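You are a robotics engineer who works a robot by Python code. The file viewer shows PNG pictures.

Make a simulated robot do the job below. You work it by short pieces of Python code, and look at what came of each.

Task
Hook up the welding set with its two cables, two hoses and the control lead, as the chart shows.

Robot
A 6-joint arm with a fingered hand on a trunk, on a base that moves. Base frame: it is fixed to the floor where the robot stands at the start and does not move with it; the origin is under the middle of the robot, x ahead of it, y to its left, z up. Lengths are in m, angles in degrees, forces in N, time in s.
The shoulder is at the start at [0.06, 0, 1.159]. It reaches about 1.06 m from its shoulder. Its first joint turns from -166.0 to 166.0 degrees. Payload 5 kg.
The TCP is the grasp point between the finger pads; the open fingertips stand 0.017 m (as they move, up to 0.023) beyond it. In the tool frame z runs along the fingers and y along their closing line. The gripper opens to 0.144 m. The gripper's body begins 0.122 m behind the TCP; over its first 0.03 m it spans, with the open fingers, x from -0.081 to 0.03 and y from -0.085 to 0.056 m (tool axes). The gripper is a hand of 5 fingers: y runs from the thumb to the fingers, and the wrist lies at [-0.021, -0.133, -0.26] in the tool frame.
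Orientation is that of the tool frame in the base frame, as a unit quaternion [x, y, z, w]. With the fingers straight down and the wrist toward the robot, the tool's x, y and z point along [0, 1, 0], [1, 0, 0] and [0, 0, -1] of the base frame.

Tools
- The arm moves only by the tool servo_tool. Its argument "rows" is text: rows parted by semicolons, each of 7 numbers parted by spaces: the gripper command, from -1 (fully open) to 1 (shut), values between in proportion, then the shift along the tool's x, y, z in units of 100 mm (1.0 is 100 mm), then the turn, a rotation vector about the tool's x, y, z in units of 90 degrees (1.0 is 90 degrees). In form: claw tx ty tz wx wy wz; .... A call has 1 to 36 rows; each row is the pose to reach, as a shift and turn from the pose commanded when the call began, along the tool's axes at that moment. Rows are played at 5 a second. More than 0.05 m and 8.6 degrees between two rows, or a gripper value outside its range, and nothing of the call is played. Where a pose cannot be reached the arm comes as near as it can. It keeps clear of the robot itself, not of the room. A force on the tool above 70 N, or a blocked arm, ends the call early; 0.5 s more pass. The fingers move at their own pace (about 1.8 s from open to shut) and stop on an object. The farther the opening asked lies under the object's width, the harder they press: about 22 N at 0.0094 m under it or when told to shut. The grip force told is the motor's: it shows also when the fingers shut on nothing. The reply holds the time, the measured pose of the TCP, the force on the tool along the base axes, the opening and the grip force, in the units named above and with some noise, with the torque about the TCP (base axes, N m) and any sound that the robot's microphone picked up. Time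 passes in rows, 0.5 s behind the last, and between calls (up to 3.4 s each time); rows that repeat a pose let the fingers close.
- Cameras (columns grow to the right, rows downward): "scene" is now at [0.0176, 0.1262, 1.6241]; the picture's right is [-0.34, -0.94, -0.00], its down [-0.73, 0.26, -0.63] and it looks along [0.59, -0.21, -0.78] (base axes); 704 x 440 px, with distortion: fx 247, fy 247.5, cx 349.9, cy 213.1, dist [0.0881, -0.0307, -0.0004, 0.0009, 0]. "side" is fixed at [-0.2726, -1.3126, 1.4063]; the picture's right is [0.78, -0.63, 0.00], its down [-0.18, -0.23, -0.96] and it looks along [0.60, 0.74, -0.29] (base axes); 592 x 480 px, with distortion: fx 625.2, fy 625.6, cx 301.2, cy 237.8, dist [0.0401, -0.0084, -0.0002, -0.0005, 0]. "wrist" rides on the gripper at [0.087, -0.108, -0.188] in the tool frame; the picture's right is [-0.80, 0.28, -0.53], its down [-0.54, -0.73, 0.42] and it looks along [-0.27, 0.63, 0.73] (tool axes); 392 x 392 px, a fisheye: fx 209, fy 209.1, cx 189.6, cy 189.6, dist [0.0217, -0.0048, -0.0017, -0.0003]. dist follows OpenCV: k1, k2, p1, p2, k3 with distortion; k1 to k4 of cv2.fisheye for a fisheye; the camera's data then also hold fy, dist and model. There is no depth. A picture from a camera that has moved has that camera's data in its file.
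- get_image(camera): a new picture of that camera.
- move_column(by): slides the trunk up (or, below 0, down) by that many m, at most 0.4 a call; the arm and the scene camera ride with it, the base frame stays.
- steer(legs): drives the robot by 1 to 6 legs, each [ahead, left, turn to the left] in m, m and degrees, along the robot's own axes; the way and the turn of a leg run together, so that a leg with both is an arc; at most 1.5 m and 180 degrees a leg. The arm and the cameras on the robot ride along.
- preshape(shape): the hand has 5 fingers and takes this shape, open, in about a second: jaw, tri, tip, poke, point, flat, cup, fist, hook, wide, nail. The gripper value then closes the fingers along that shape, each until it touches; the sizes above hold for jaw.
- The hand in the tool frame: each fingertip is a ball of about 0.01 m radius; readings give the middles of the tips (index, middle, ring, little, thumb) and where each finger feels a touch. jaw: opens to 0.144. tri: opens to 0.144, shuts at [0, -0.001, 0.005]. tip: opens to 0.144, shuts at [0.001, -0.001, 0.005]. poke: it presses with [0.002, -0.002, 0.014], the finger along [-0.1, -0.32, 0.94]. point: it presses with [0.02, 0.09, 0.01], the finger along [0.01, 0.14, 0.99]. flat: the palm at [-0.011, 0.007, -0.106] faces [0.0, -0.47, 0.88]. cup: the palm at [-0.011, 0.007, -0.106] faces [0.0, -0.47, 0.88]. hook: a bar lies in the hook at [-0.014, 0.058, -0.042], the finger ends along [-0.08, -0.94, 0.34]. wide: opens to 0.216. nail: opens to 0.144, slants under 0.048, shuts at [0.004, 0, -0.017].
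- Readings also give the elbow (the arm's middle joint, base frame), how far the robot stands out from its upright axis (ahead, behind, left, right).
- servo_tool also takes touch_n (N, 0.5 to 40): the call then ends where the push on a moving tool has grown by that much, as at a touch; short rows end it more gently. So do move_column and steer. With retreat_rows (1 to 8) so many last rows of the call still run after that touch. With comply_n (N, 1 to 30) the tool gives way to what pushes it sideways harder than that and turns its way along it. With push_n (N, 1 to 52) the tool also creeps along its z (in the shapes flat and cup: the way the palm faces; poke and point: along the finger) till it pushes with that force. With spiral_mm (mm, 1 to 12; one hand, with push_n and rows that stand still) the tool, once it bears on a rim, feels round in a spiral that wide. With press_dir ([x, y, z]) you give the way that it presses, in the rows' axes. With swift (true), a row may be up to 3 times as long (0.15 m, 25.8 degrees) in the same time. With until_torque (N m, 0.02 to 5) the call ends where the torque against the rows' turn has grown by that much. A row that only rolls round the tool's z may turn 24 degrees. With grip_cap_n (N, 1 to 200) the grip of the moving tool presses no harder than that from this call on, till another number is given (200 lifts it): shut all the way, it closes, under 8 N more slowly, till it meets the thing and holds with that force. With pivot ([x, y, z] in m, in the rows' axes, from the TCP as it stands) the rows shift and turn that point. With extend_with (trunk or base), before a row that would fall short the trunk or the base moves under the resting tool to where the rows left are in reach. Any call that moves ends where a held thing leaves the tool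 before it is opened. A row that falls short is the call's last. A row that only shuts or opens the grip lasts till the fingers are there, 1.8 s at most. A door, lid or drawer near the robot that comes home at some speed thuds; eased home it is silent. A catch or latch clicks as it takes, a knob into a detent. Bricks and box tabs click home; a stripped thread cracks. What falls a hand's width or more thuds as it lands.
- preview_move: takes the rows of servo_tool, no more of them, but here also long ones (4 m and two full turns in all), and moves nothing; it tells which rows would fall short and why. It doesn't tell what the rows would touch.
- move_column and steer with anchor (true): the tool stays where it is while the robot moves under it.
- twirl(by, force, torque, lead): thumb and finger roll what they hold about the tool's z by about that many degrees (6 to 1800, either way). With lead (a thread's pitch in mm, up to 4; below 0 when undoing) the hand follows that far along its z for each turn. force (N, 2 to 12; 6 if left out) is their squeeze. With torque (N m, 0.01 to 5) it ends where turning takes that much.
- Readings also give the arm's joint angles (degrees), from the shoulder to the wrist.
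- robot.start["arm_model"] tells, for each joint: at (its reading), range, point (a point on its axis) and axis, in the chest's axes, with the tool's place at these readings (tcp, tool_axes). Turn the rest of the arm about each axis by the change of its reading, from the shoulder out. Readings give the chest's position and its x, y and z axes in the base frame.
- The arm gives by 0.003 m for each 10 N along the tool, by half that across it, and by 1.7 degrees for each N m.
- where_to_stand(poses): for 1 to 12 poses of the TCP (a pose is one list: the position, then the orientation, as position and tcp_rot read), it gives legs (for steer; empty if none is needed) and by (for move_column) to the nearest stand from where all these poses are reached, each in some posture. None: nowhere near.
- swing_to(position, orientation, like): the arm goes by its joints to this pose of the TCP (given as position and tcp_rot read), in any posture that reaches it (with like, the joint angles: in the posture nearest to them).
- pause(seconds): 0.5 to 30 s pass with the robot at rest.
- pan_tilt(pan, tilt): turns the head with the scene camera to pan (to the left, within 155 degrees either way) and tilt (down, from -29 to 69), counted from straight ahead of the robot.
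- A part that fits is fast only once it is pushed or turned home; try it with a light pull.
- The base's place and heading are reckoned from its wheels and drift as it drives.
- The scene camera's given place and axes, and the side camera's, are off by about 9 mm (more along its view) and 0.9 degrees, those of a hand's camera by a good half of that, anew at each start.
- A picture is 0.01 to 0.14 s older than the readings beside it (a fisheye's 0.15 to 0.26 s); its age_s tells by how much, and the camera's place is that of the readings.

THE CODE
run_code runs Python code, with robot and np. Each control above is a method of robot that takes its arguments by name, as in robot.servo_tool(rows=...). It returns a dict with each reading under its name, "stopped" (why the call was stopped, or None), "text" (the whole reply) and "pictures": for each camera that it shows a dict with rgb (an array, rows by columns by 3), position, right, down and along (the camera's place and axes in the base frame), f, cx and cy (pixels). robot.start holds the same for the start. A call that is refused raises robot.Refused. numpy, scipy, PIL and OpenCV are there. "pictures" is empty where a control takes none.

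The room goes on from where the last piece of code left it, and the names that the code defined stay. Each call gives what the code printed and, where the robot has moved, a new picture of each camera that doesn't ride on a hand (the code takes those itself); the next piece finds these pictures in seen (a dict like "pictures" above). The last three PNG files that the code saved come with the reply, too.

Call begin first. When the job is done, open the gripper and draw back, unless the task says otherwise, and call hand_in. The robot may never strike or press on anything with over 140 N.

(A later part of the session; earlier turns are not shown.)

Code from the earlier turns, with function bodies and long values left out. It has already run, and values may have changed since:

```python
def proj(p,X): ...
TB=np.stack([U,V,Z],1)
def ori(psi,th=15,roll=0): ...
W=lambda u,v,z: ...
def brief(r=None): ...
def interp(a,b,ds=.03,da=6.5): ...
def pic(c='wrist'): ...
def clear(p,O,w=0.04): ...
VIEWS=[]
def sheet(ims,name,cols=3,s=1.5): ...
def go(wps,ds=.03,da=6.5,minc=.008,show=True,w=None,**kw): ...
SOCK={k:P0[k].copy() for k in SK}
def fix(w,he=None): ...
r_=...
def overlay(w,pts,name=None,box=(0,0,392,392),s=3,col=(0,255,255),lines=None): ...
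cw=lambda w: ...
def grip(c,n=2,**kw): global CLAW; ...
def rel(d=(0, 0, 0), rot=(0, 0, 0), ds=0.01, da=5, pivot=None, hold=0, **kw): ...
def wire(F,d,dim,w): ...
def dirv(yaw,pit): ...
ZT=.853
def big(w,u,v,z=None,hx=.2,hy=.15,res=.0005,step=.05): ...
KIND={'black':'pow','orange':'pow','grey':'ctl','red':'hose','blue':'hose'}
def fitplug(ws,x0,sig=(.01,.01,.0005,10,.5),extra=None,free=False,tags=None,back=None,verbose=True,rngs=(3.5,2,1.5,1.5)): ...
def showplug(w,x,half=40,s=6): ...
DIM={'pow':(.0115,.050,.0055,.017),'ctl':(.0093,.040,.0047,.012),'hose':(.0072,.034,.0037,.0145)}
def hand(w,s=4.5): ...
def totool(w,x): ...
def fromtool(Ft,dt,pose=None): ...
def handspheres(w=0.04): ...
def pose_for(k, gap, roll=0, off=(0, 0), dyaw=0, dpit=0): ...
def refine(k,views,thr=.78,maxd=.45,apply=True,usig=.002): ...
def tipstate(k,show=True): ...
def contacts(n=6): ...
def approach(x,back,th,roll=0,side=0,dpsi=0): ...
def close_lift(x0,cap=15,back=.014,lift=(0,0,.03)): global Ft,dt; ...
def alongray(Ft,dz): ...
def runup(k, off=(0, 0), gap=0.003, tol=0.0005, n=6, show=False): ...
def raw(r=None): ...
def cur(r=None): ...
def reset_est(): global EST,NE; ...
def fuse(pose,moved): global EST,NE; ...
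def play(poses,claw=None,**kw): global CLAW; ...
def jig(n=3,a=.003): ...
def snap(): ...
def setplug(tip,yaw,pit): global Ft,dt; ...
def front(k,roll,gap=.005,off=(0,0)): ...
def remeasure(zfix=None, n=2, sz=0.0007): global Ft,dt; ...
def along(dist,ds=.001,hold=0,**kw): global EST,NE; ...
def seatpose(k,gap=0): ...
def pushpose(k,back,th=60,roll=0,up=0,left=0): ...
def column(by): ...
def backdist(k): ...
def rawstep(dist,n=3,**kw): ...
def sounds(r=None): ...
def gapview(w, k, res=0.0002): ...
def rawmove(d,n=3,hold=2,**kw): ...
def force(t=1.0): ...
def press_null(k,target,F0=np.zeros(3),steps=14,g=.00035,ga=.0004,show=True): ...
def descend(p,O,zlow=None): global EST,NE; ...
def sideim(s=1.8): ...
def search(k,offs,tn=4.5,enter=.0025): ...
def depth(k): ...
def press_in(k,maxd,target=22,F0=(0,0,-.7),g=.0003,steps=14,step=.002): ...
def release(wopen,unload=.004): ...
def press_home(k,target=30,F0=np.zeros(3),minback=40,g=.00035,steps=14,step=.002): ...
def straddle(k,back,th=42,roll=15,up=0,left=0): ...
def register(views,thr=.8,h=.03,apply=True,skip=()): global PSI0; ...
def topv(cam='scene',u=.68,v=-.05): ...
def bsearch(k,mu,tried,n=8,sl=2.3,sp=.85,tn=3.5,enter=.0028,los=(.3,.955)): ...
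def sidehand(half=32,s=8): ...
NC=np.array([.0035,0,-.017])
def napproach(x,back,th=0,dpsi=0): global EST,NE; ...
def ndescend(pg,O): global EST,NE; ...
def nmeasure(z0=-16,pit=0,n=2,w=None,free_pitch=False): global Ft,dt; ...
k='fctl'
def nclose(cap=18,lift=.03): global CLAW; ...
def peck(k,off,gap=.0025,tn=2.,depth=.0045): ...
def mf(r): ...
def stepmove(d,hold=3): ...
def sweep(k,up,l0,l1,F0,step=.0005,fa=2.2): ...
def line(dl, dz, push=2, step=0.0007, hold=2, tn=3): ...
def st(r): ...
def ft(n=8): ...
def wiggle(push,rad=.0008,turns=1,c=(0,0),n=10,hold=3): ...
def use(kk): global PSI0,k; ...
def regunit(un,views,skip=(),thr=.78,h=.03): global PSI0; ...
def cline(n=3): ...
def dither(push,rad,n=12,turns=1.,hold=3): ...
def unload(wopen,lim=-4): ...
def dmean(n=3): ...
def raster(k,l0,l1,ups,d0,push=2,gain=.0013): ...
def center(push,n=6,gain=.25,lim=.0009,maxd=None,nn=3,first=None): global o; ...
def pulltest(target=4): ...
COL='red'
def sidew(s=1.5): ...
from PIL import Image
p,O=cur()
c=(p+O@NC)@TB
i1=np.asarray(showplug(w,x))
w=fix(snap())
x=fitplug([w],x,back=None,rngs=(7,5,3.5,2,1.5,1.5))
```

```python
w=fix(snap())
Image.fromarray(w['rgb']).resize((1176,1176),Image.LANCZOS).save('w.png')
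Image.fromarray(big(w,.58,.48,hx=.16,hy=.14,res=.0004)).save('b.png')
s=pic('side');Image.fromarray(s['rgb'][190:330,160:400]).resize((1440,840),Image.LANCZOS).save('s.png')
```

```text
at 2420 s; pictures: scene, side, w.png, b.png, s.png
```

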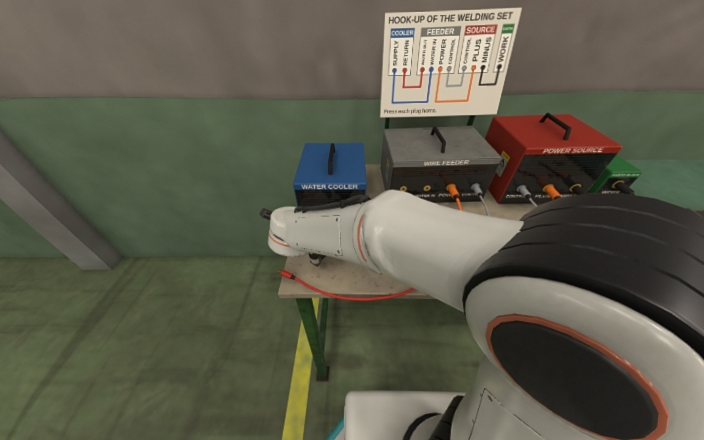

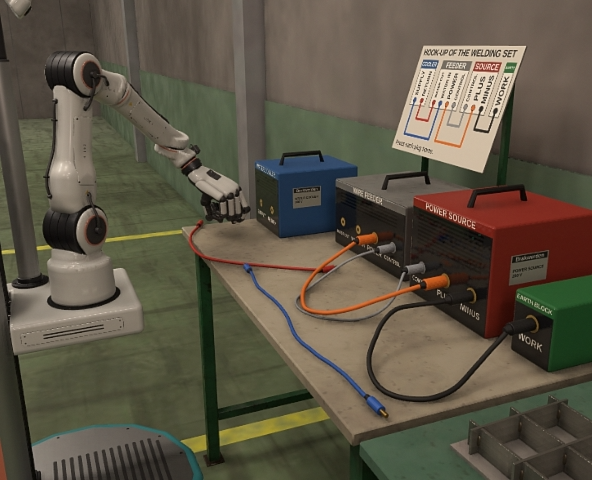

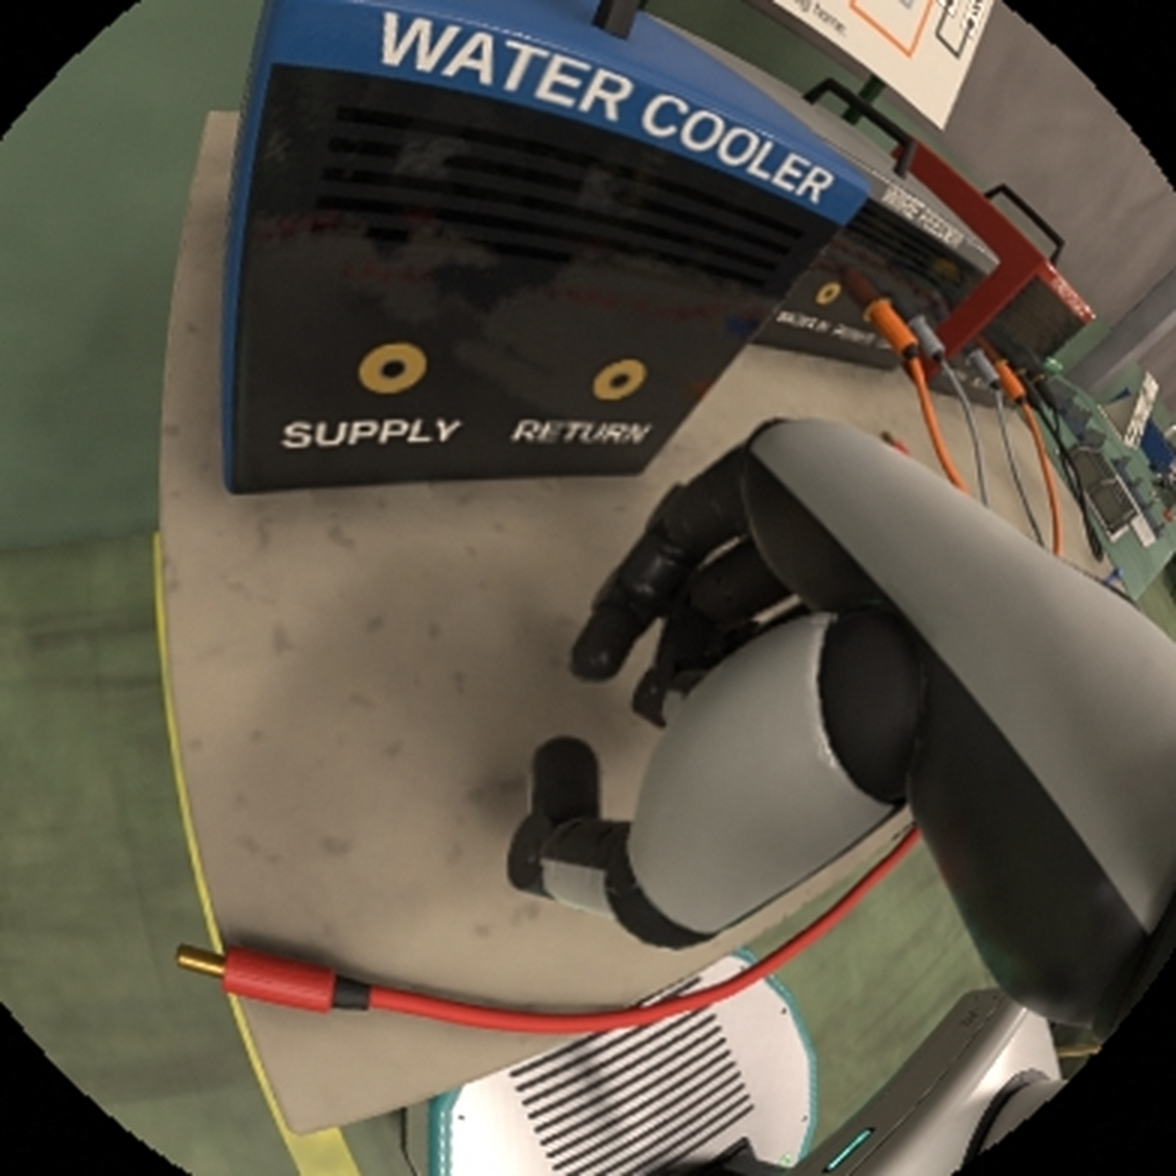

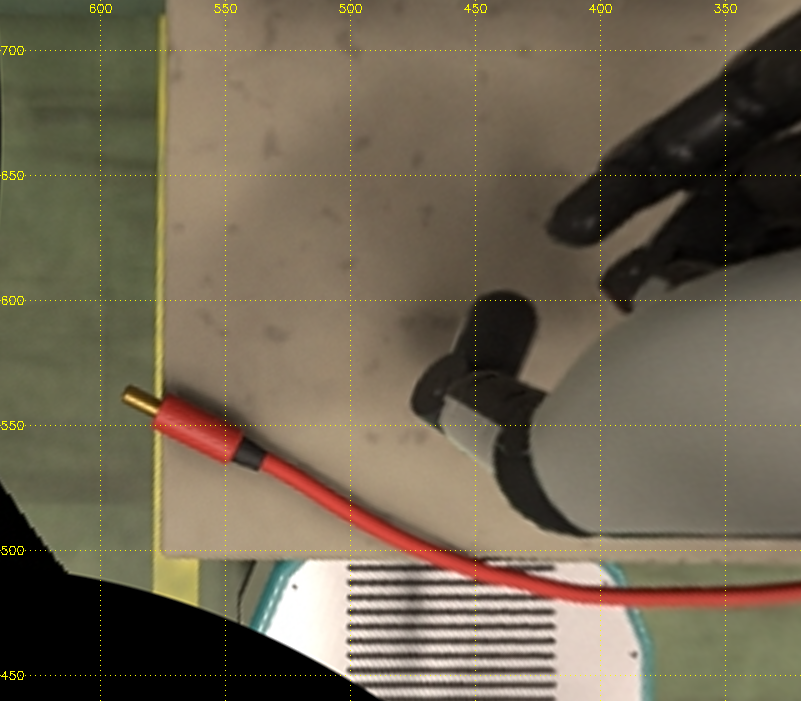

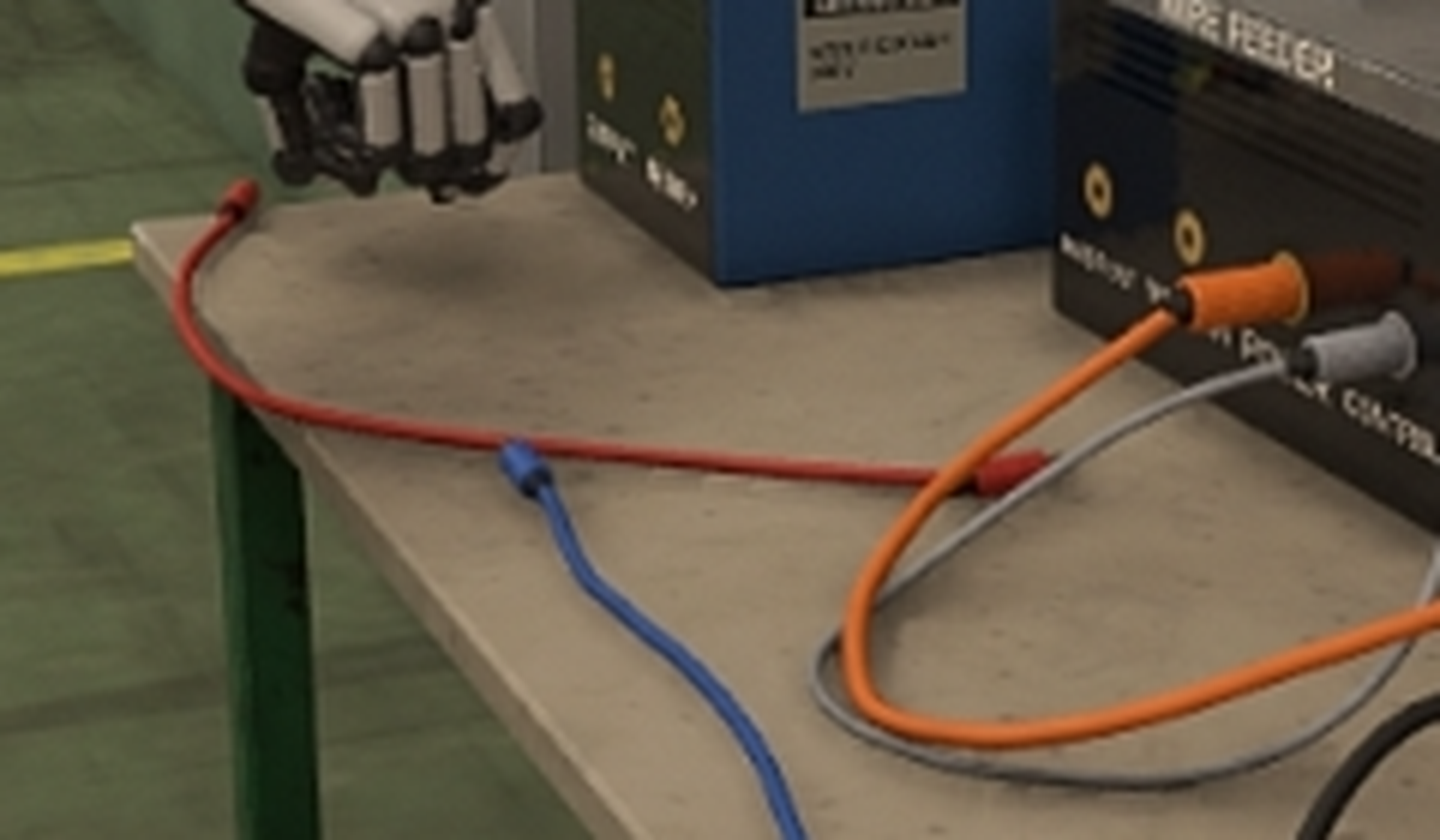

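```python
w0=w
x=fitplug([w0],[.555,.576,ZT+.0085,62,2],sig=(.01,.01,.003,10,5),back=None,rngs=(7,5,3.5,2,1.5,1.5))
O=ori(62,9)
go([(W(.58,.47,ZT+.07),O),(W(.546,.556,ZT+.06),O)],show=True,minc=.002);jig(2)
w1=fix(snap())
x=fitplug([w0,w1],x,sig=(.01,.01,.005,10,10),back=None,rngs=(9,7,5,3.5,2,1.5,1.5))
sheet([np.asarray(showplug(w0,x,half=50,s=5)),np.asarray(showplug(w1,x,half=50,s=5))],'a.png',cols=3,s=1.)
```

```text
plug red [ 0.5566  0.5759  0.8665 63.335   1.7102] n [58] cost 3.9 
t 2421.8 uvz [0.5448 0.5563 0.912 ] psi 61.9 th 8.8 roll -0.1 F [-0.2 -0.3  0.4] T [ 0.02  0.01 -0.02] w 0.0253 gf 0.0 q [-57.0, 2.8, 0.0, 117.5, -63.1, 66.4, 94.5] stop None
plug red [ 0.5562  0.5771  0.8591 63.5778  0.0814] n [58, 53] cost 13.9
at 2424 s; pictures: scene, side, a.png
```

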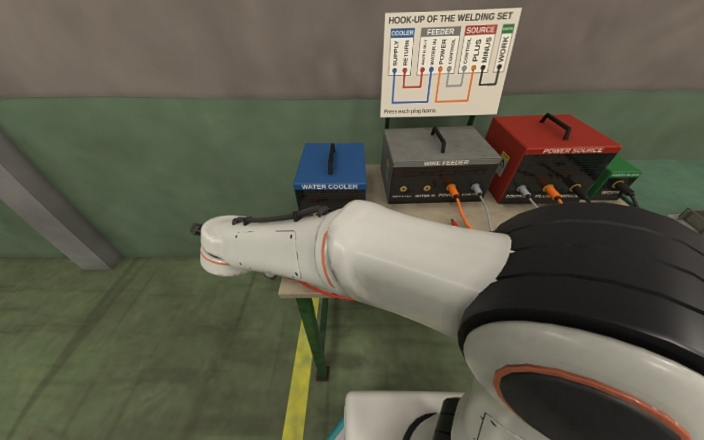

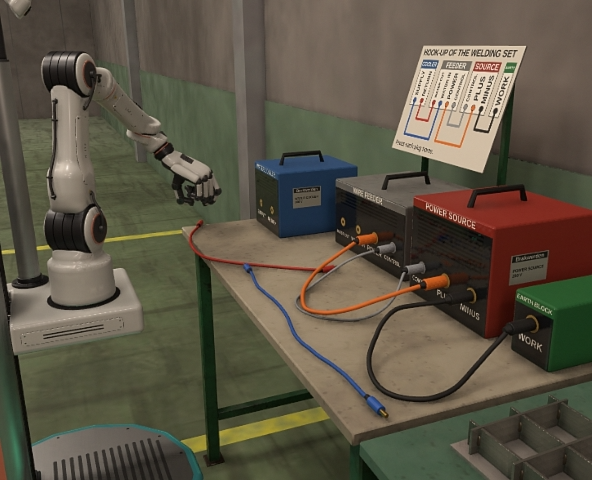

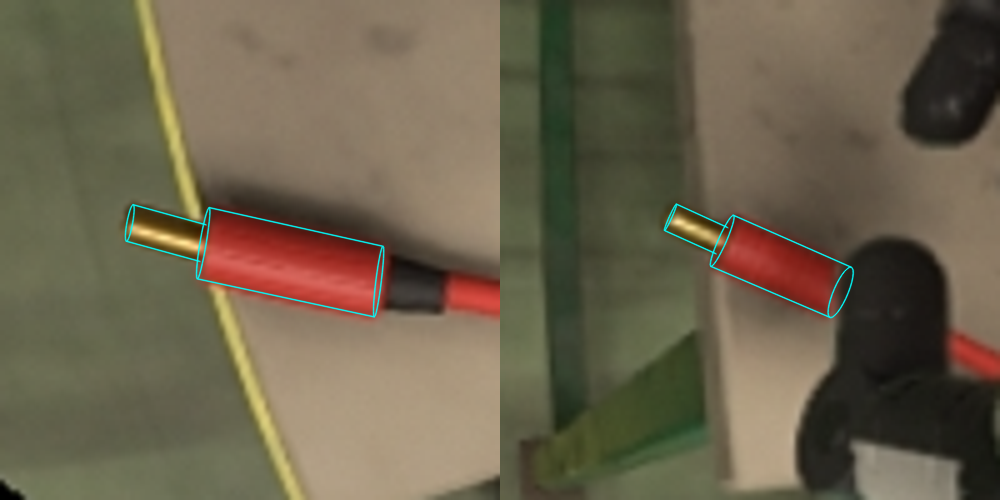

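```python
x[2]=ZT+.0072;x[4]=0
pg,O=napproach(x,.021,th=9)
w=fix(snap());x=fitplug([w],x,back=None,rngs=(5,3.5,2,1.5,1.5));i1=np.asarray(showplug(w,x))
d=dirv(x[3],0)@TB;O=ori(x[3],9);pg=(TB@(x[:3]-d*.021)-O@NC)@TB
go([(W(pg[0],pg[1],ZT+.016),O)],ds=.005,minc=.002);jig(2)
w=fix(snap());x=fitplug([w],x,back=None,rngs=(5,3.5,2,1.5,1.5))
sheet([i1,np.asarray(showplug(w,x))],'a.png',cols=3,s=1.2);print(pg)
```

```text
clear ((0.1192, 'cool', 5), -0.0225)
plug red [ 0.5548  0.5767  0.8602 63.785  -0.0309] n [44] cost 2.6 
t 2428.1 uvz [0.5453 0.5573 0.8681] psi 64.1 th 8.8 roll -0.0 F [-0.1  0.6  0.6] T [-0.02  0.02  0.  ] w 0.0253 gf 0.0 q [-56.6, 5.6, 0.0, 121.0, -64.3, 59.3, 100.5] stop None
plug red [ 0.5558  0.577   0.8603 63.3594 -0.0592] n [49] cost 4.3 
[0.5452 0.5571 0.8429]
at 2430 s; pictures: scene, side, a.png
```

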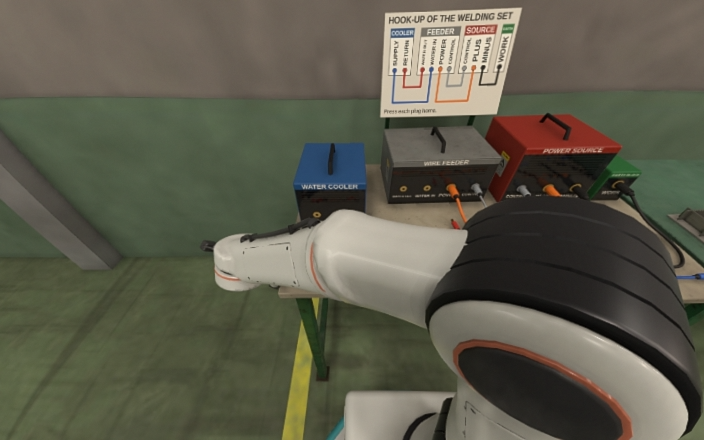

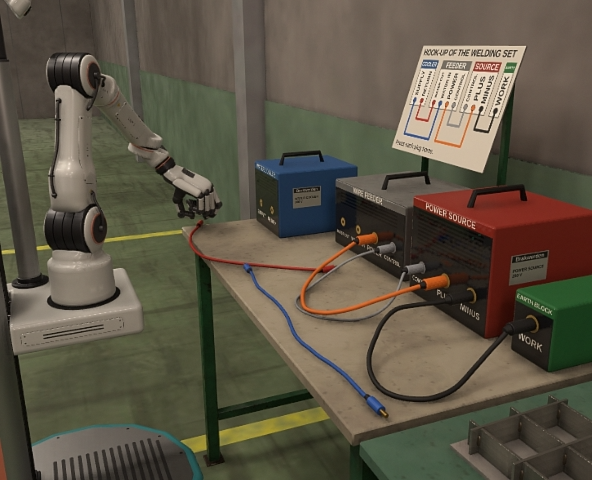

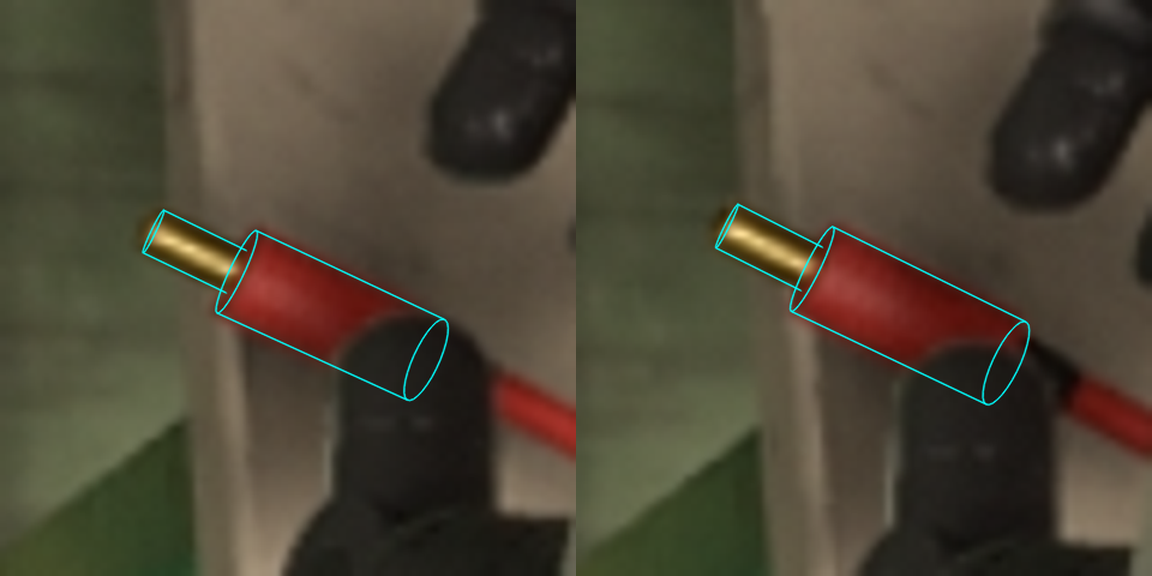

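```python
d=dirv(x[3],0)@TB;O=ori(x[3],9);pg=(TB@(x[:3]-d*.021)-O@NC)@TB
ndescend(pg,O)
w0=fix(snap())
w1=nclose(12,lift=.012)
Ft=np.array([.0245,0,-.0135]);dt=np.array([np.cos(.157),0,np.sin(.157)])
i1=nmeasure(-17,9)
sheet([np.asarray(hand(w0)),np.asarray(hand(w1)),i1],'a.png',cols=3,s=1.)
```

```text
t 2435.4 uvz [0.5453 0.5567 0.8433] psi 63.4 th 9.4 roll -0.2 F [0.6 0.2 0.7] T [0.01 0.01 0.  ] w 0.0245 gf 0.0 q [-56.8, 7.8, 0.0, 122.6, -66.4, 56.6, 106.4] stop stopped in row 20: the force on the tool changed by as much as was asked; the commanded pose now lies on the row's line, as far along as the tool got
   >> stopped in row 20: the force on the tool changed by as much as was asked; the commanded pose now lies on the row's line, as far along as the tool got
t 2438.2 uvz [0.5457 0.558  0.843 ] psi 63.4 th 9.4 roll -0.2 F [ 0.2 -0.1  2.5] T [-0.02 -0.03  0.01] w 0.0108 gf 4.8 q [-56.9, 8.0, 0.0, 122.5, -66.4, 56.6, 106.5] stop None
   >> touch: [[0.0035, 0.0081, -0.0129], -, -, -, [0.0026, -0.009, -0.0151]]
   contacts [[4.8, 5.8, -15.2], [nan, nan, nan], [2.7, -8.7, -15.0]] tips [[4.4, 13.7, -15.8], [-11.8, -2.9, -82.8], [2.4, -16.4, -18.1]] w 9.4
t 2441.7 uvz [0.5458 0.5563 0.8544] psi 63.4 th 9.5 roll -0.1 F [-0.7 -0.8 -0.7] T [-0.02 -0.01 -0.02] w 0.0088 gf 11.8 q [-56.8, 6.7, 0.0, 122.1, -65.6, 57.7, 104.3] stop None
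   >> touch: [[0.0053, 0.0065, -0.0151], -, -, -, [0.0026, -0.0095, -0.0161]]
   contacts [[5.0, 5.7, -15.0], [nan, nan, nan], [2.8, -9.2, -15.9]] tips [[4.8, 12.3, -16.2], [-11.8, -2.9, -82.8], [2.4, -16.4, -18.1]] w 8.8
   in hand F [ 23.7  -2.3 -13.8] tip [ 38.   -2.5 -11.5] yaw -0.8 pitch 9.0 pinch y -2.0
at 2444 s; pictures: scene, side, a.png
```

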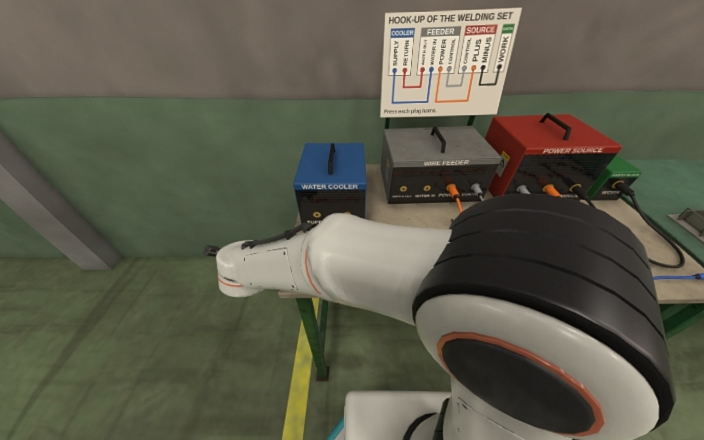

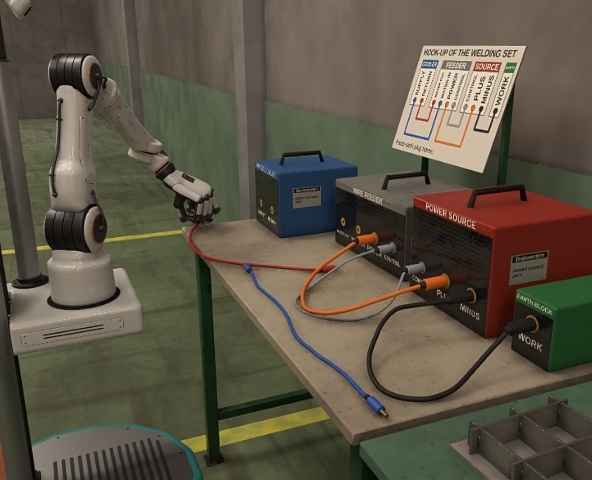

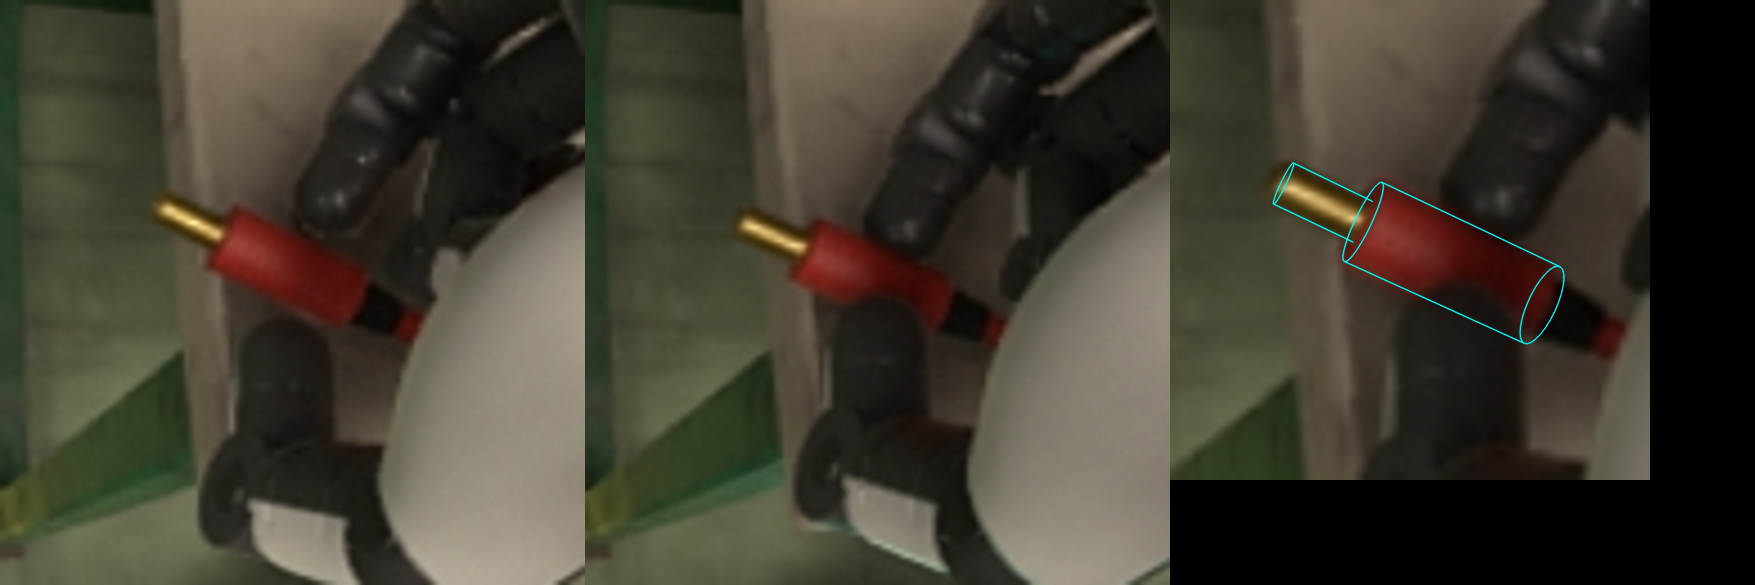

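```python
use('return')
for roll in (-10,0,10,20): print(roll,clear(*pose_for(k,-.0145,roll),.02),clear(*pose_for(k,-.005,roll),.02))
roll=0
pa=pose_for(k,.075,roll)
print(pa[0]@TB)
go([(W(.575,.53,ZT+.008),ori(50,9)),(W(.605,.46,ZT+.02),ori(28,9)),(W(.61,.41,ZT+.04),ori(8,9)),pa],ds=.012,da=4,minc=.003)
jig(2);contacts(2);v1=fix(snap())
i1=nmeasure(-17,9,free_pitch=False)
sheet([v1['rgb'],i1],'a.png',cols=3,s=1.8)
```

```text
-10 ((-0.003, 'cool', 0), 0.034) ((0.0065, 'cool', 0), 0.034)
0 ((-0.003, 'cool', 0), 0.0357) ((0.0065, 'cool', 0), 0.0357)
10 ((-0.003, 'cool', 0), 0.0323) ((0.0012, 'coolH', 17), 0.0323)
20 ((-0.003, 'cool', 0), 0.0297) ((0.0065, 'cool', 0), 0.0297)
[0.62   0.384  0.9052]
t 2448.6 uvz [0.6195 0.3842 0.906 ] psi -1.1 th 8.9 roll -0.5 F [-0.1  0.1  0.6] T [-0.01  0.03 -0.01] w 0.0092 gf 11.9 q [-38.5, 14.7, 0.0, 103.7, -64.2, 100.1, 112.1] stop None
   >> touch: [[0.0057, 0.0065, -0.0149], -, -, -, [0.0048, -0.0093, -0.0158]]
   contacts [[4.0, 6.0, -14.7], [nan, nan, nan], [3.2, -8.8, -16.0]] tips [[5.1, 14.3, -16.0], [-11.8, -2.9, -82.8], [2.4, -16.9, -18.6]] w 8.4
   in hand F [ 24.3  -1.5 -13.7] tip [ 38.5  -0.5 -11.4] yaw 3.8 pitch 9.0 pinch y -2.9
at 2453 s; pictures: scene, side, a.png
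```

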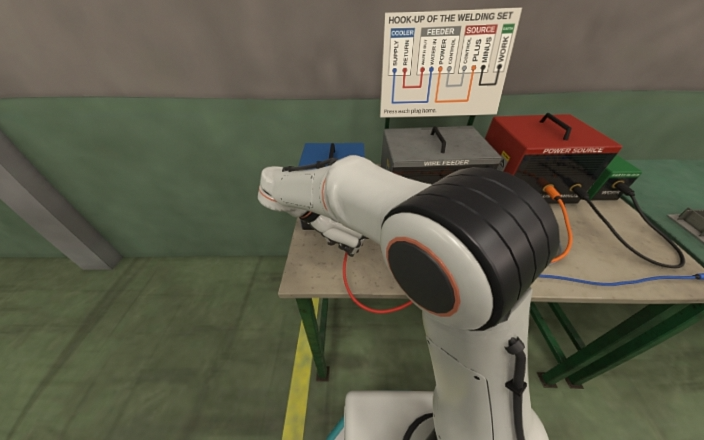

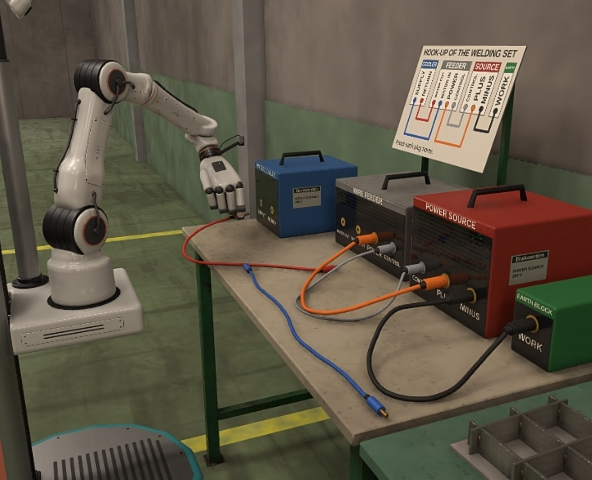

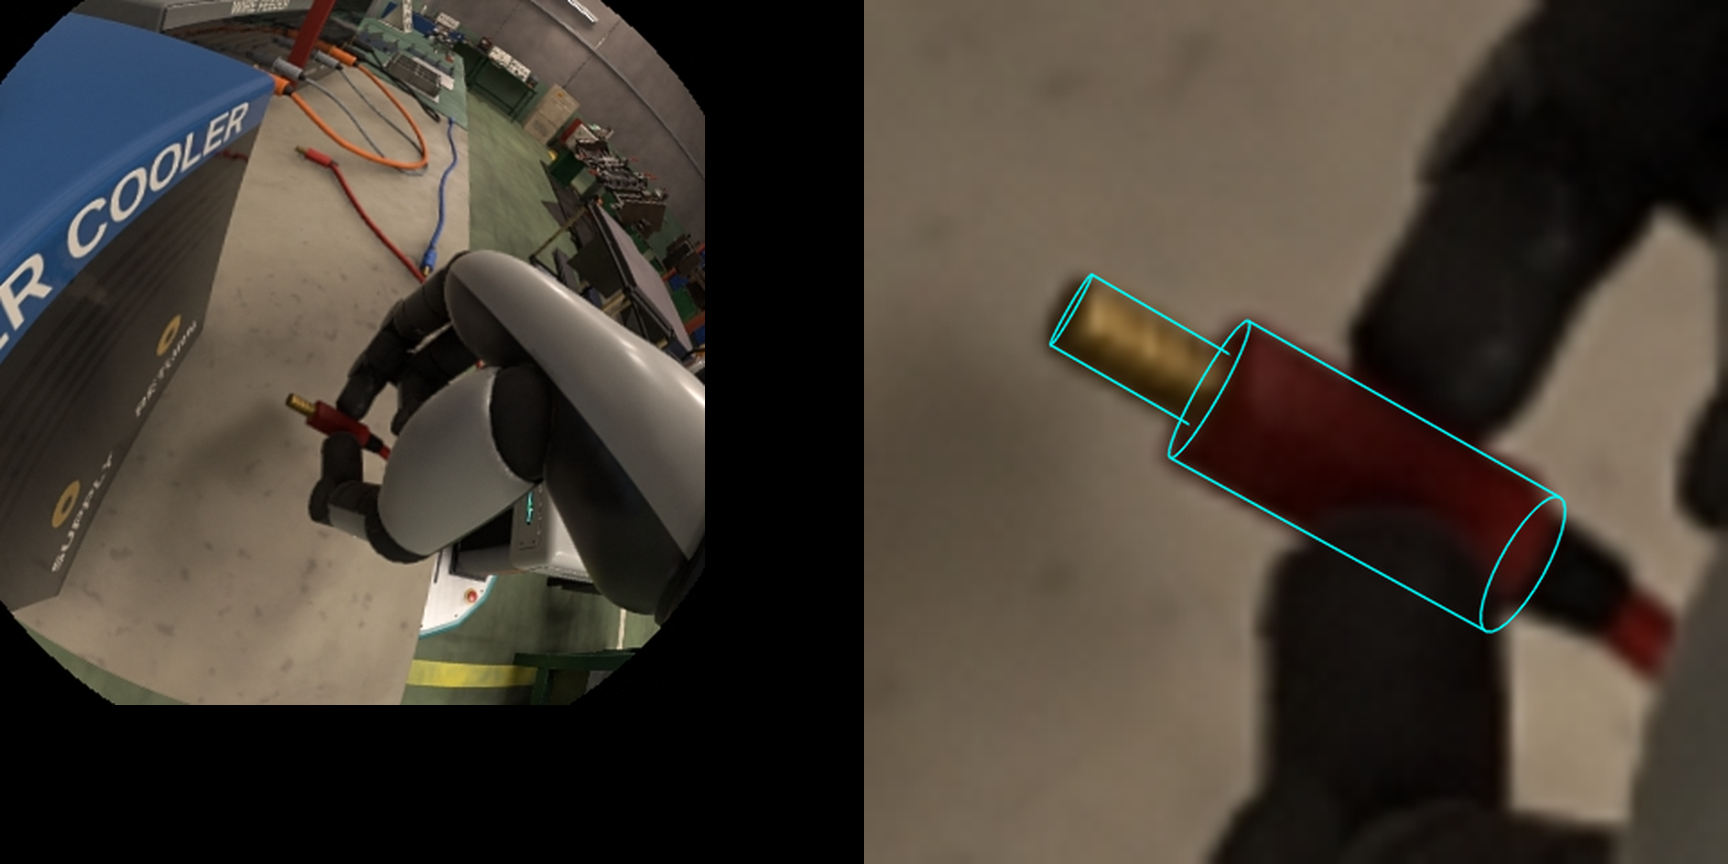

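```python
def sideplug(n=6,half=16,s=18):
    S=[pic('side') for i in range(n)];s_=dict(S[0]);s_['rgb']=np.clip(255*(np.mean([q['rgb'] for q in S],0)/255)**.75,0,255).astype(np.uint8)
    p,O=cur();F=p+O@Ft;d=O@dt;uv=proj(s_,F-d*.01)
    box=(int(uv[0])-half,int(uv[1])-half,int(uv[0])+half,int(uv[1])+half)
    return np.asarray(overlay(s_,[],box=box,s=s,lines=wire(F,d,DIM[KIND[COL]],s_))),np.asarray(overlay(s_,[],box=box,s=s))
a,b=sideplug(half=22,s=16)
sheet([a,b],'a.png',cols=2,s=1)
```

```text
at 2453 s; pictures: a.png
```

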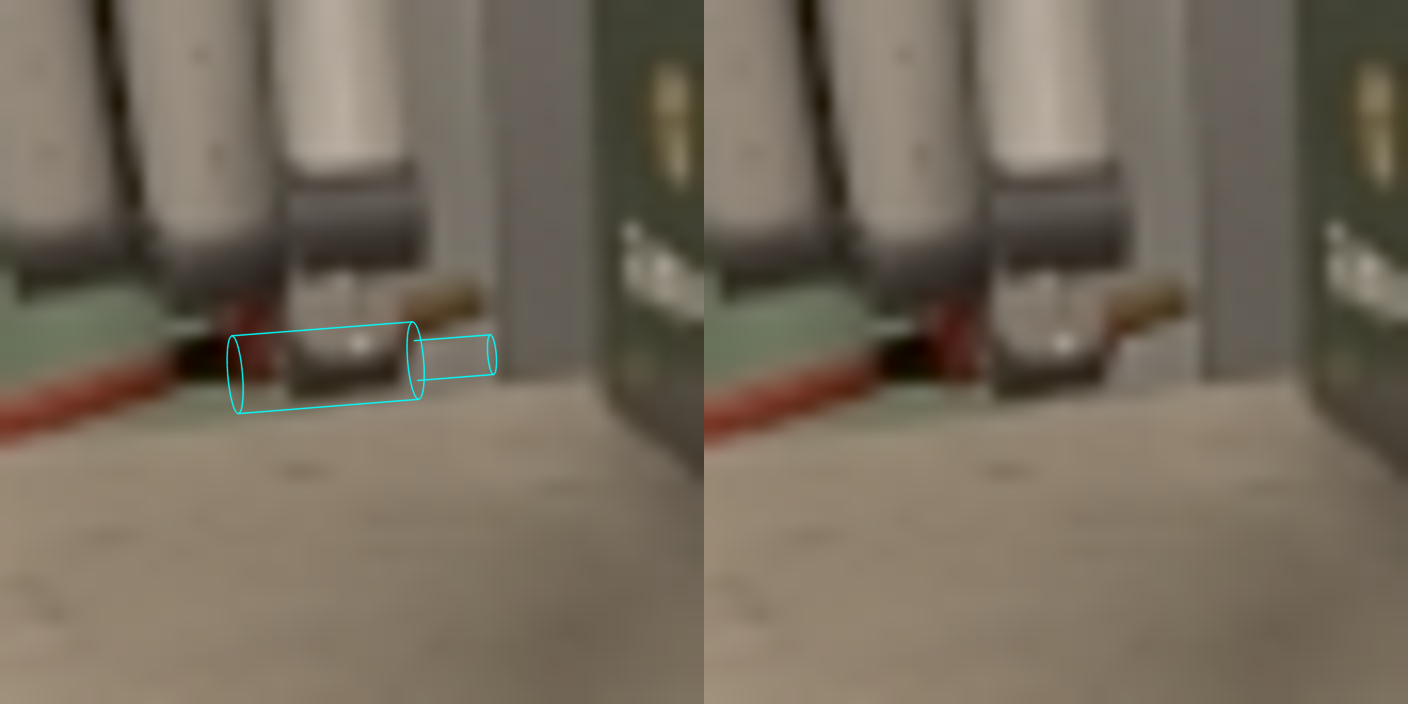

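```python
def pmeasure(yaw=-.8,z0=-17,n=2,w=None,sy=.3):
    global Ft,dt
    out=[]
    for i in range(n if w is None else 1):
        ww=w or fix(snap())
        def extra(y):
            F2,d2=totool(ww,y);a2=F2-d2*(F2[0]-NC[0])/d2[0]
            return np.r_[(a2[2]-z0/1000)/.0002,(d2[1]-np.sin(np.radians(yaw)))/np.radians(sy),a2[1]/.003]
        x=fitplug([ww],fromtool(Ft,dt,ww['tcp']),sig=(.01,.01,.01,20,20),extra=extra,back=None,verbose=False,rngs=(6,4,3,2,1.5,1.5))
        Ft,dt=totool(ww,x);out.append((Ft,dt))
    Ft=np.mean([o[0] for o in out],0);dt=np.mean([o[1] for o in out],0);dt/=np.linalg.norm(dt)
    a2=Ft-dt*(Ft[0]-NC[0])/dt[0]
    print('   in hand F',np.round(Ft*1000,1),'tip',np.round((Ft+dt*DIM[KIND[COL]][3])*1000,1),'yaw %.1f pitch %.1f'%(np.degrees(np.arcsin(dt[1])),np.degrees(np.arctan2(dt[2],dt[0]))),'pinch y %.1f'%(a2[1]*1000))
    return np.asarray(showplug(ww,x))
F9,d9=Ft.copy(),dt.copy()
i0=pmeasure(w=v1)
i1=pmeasure(n=3)
v2=fix(snap())
print(SOCK[k]@TB)
r_=refine(k,[v1,v2],zsig=.001,apply=False)
print(r_ if not hasattr(r_,'size') else '')
```

```text
in hand F [ 24.6  -2.1 -15.4] tip [ 39.   -2.3 -14.3] yaw -0.8 pitch 4.3 pinch y -1.8
   in hand F [ 24.7  -2.5 -15.9] tip [ 39.1  -2.6 -15.1] yaw -0.8 pitch 3.0 pinch y -2.2
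[0.7308 0.3852 0.9225]
Traceback (most recent call last):
  File "code197", line 20, in <module>
    r_=refine(k,[v1,v2],zsig=.001,apply=False)
TypeError: list indices must be integers or slices, not dict
at 2455 s; pictures: scene, side
```

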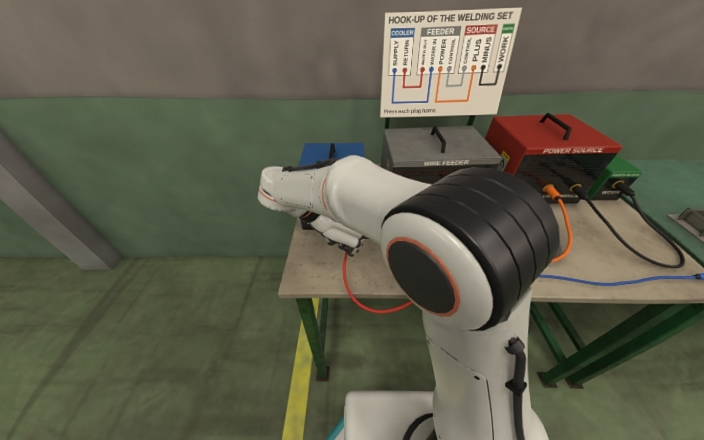

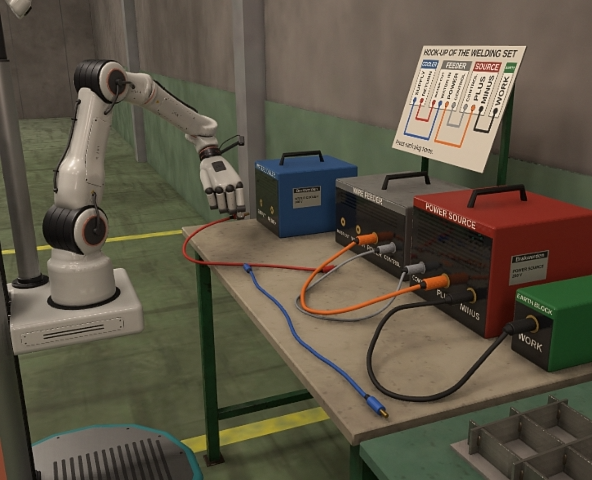

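```python
n_=len(VIEWS);r_=refine(k,[n_-1,n_-2,n_-5,n_-7],zsig=.001,apply=False)
for dp in (0,3,6):
    print(dp,[clear(*pose_for(k,g,0,dpit=dp),.02)[0] for g in (0,-.005,-.01,-.0145)])
```

```text
refine return [298, 297, 294, 292] shift [-0.7 -1.7  0. ] sd [0.3 0.6 1. ] res [-0.  0. -0.  0.  0. -0. -0.  0.]
    [0.7308 0.3852 0.9225]
0 [(0.0029, 'coolH', 17), (0.0028, 'coolH', 17), (-0.0018, 'cool', 9), (-0.0063, 'cool', 9)]
3 [(0.0042, 'coolH', 17), (0.0034, 'coolH', 17), (0.003, 'cool', 9), (-0.0015, 'cool', 9)]
6 [(0.0078, 'coolH', 17), (0.0058, 'coolH', 17), (0.002, 'cool', 0), (-0.0025, 'cool', 0)]
at 2455 s; pictures: none, as the robot has not moved
```

```python
r_=refine(k,[n_-1,n_-2,n_-5,n_-7],zsig=.001,apply=True)
roll=-6;DP=4
print([clear(*pose_for(k,g,roll,dpit=DP),.02)[0] for g in (0,-.005,-.01,-.0145)])
go([pose_for(k,.04,roll,dpit=DP),pose_for(k,.012,roll,dpit=DP)],ds=.01,da=4,show=False,minc=.003);jig(2)
i1=pmeasure(n=2);tipstate(k)
w=fix(snap())
a,b=sideplug(half=22,s=14)
sheet([i1,overlay(w,[],box=(110,170,230,290),s=5),a],'a.png',cols=3,s=1)
```

```text
refine return [298, 297, 294, 292] shift [-0.7 -1.7  0. ] sd [0.3 0.6 1. ] res [-0.  0. -0.  0.  0. -0. -0.  0.]
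    [0.7301 0.3836 0.9225]
[(0.0127, 'cool', 17), (0.0087, 'cool', 0), (0.0037, 'cool', 0), (-0.0008, 'cool', 0)]
   in hand F [ 24.7  -0.4 -15.9] tip [ 39.2  -0.6 -15.1] yaw -0.8 pitch 3.0 pinch y -0.1
   tip depth -11.5 left -2.2 up -0.5 mm  yaw 0.1 pitch 3.8
at 2460 s; pictures: scene, side, a.png
```

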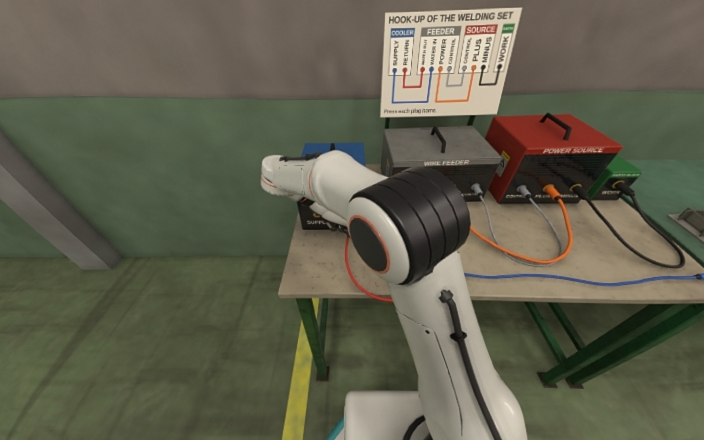

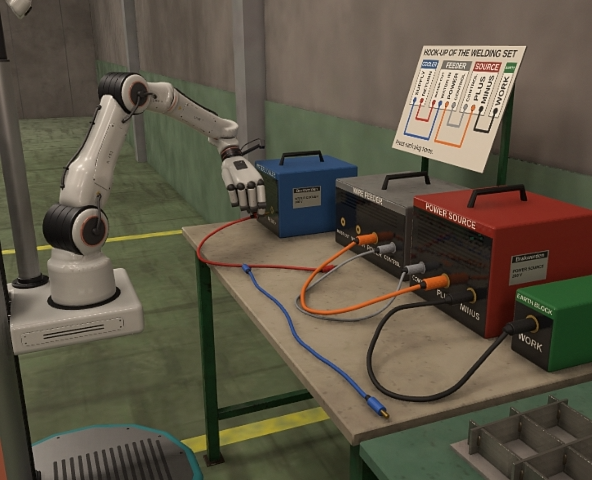

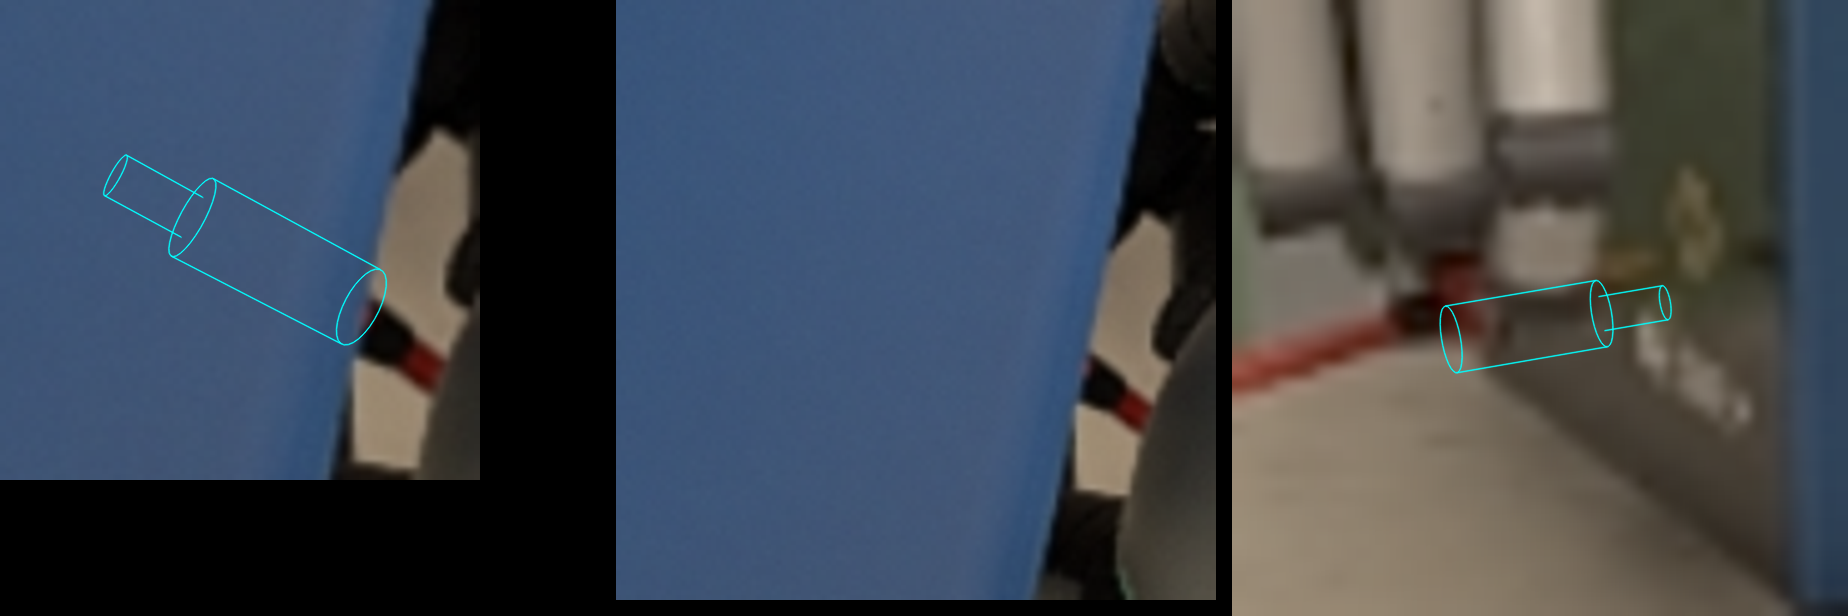

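```python
setplug((39.1,-2.6,-15.1),-.8,3.0);tipstate(k)
S=[pic('side') for i in range(12)];s_=dict(S[0]);s_['rgb']=np.clip(255*(np.mean([q['rgb'] for q in S],0)/255)**.6,0,255).astype(np.uint8)
p,O=cur();F=p+O@Ft;d=O@dt
print('tip',proj(s_,F+d*.0145),'return',proj(s_,SOCK['return']),'supply',proj(s_,SOCK['supply']),'wout',proj(s_,SOCK['wout']),'win',proj(s_,SOCK['win']))
im=Image.fromarray(s_['rgb'][192:232,245:290]).resize((45*24,40*24),Image.BICUBIC);im.save('a.png')
```

```text
tip depth -11.5 left -0.2 up -0.7 mm  yaw 0.1 pitch 3.8
tip [269.2178 215.0403] return [272.7987 214.4296] supply [261.983  206.5137] wout [343.2997 226.3329] win [358.2434 234.3686]
at 2460 s; pictures: a.png
```

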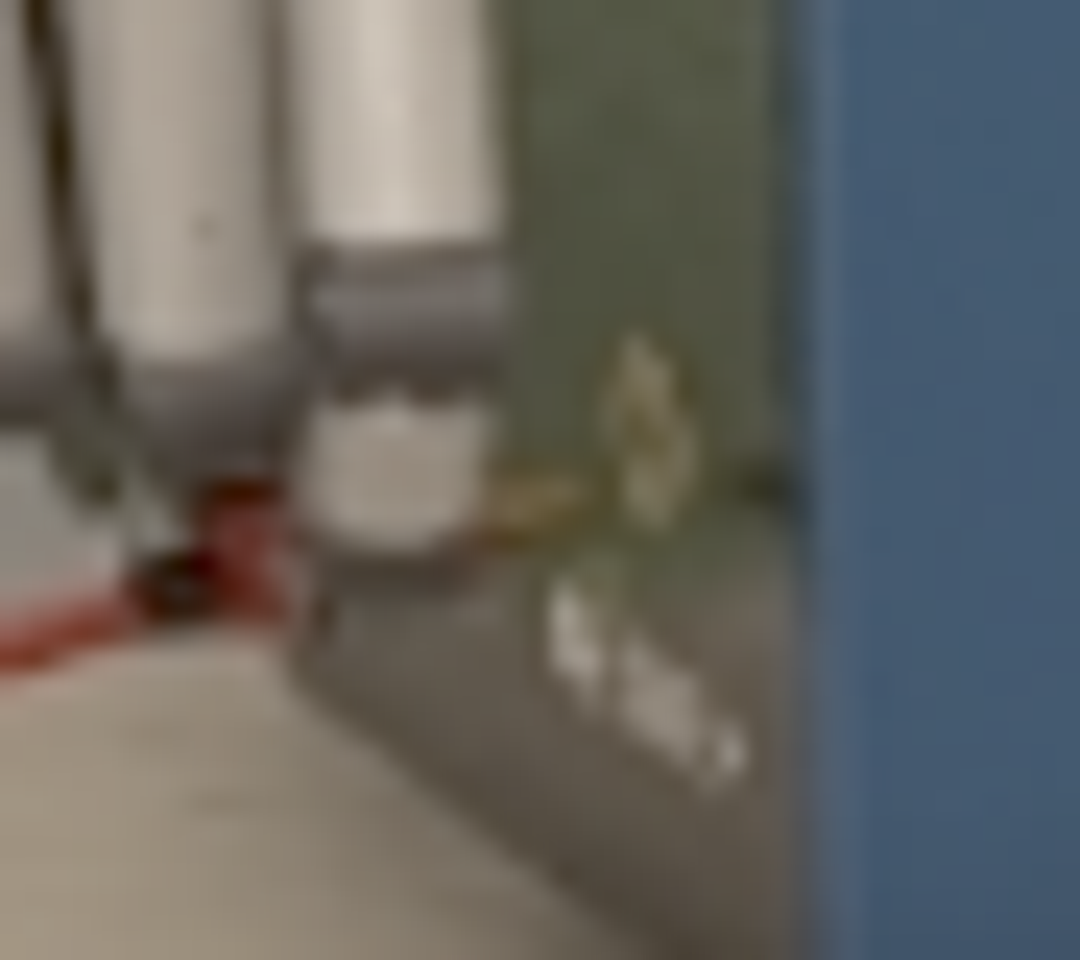

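```python
def sidecrop(k,n=12,hw=20,hh=16,s=22):
    S=[pic('side') for i in range(n)];s_=dict(S[0]);a=np.clip(255*(np.mean([q['rgb'] for q in S],0)/255)**.6,0,255).astype(np.uint8)
    uv=proj(s_,SOCK[k])+[-1-6,-5];x0,y0=int(uv[0])-hw,int(uv[1])-hh
    return np.asarray(Image.fromarray(a[y0:y0+2*hh,x0:x0+2*hw]).resize((2*hw*s,2*hh*s),Image.BICUBIC))
a0=sidecrop(k)
play(interp(cur(),pose_for(k,.006,roll,(0.001,.004),dpit=DP),ds=.002));jig(1);tipstate(k);brief()
a1=sidecrop(k)
sheet([a0,a1],'a.png',cols=2,s=1)
```

```text
tip depth -6.0 left 1.2 up 4.1 mm  yaw 0.0 pitch 4.0
t 2462.6 uvz [0.6868 0.3814 0.9074] psi -0.8 th 6.9 roll -5.8 F [-0.  -0.6 -0.3] T [ 0.02 -0.   -0.02] w 0.0084 gf 11.6 q [-35.4, 26.4, 0.0, 88.8, -71.7, 108.5, 102.8] stop None
   >> touch: [[0.0055, 0.006, -0.0145], -, -, -, [0.0026, -0.0086, -0.0158]]
at 2463 s; pictures: scene, side, a.png
```

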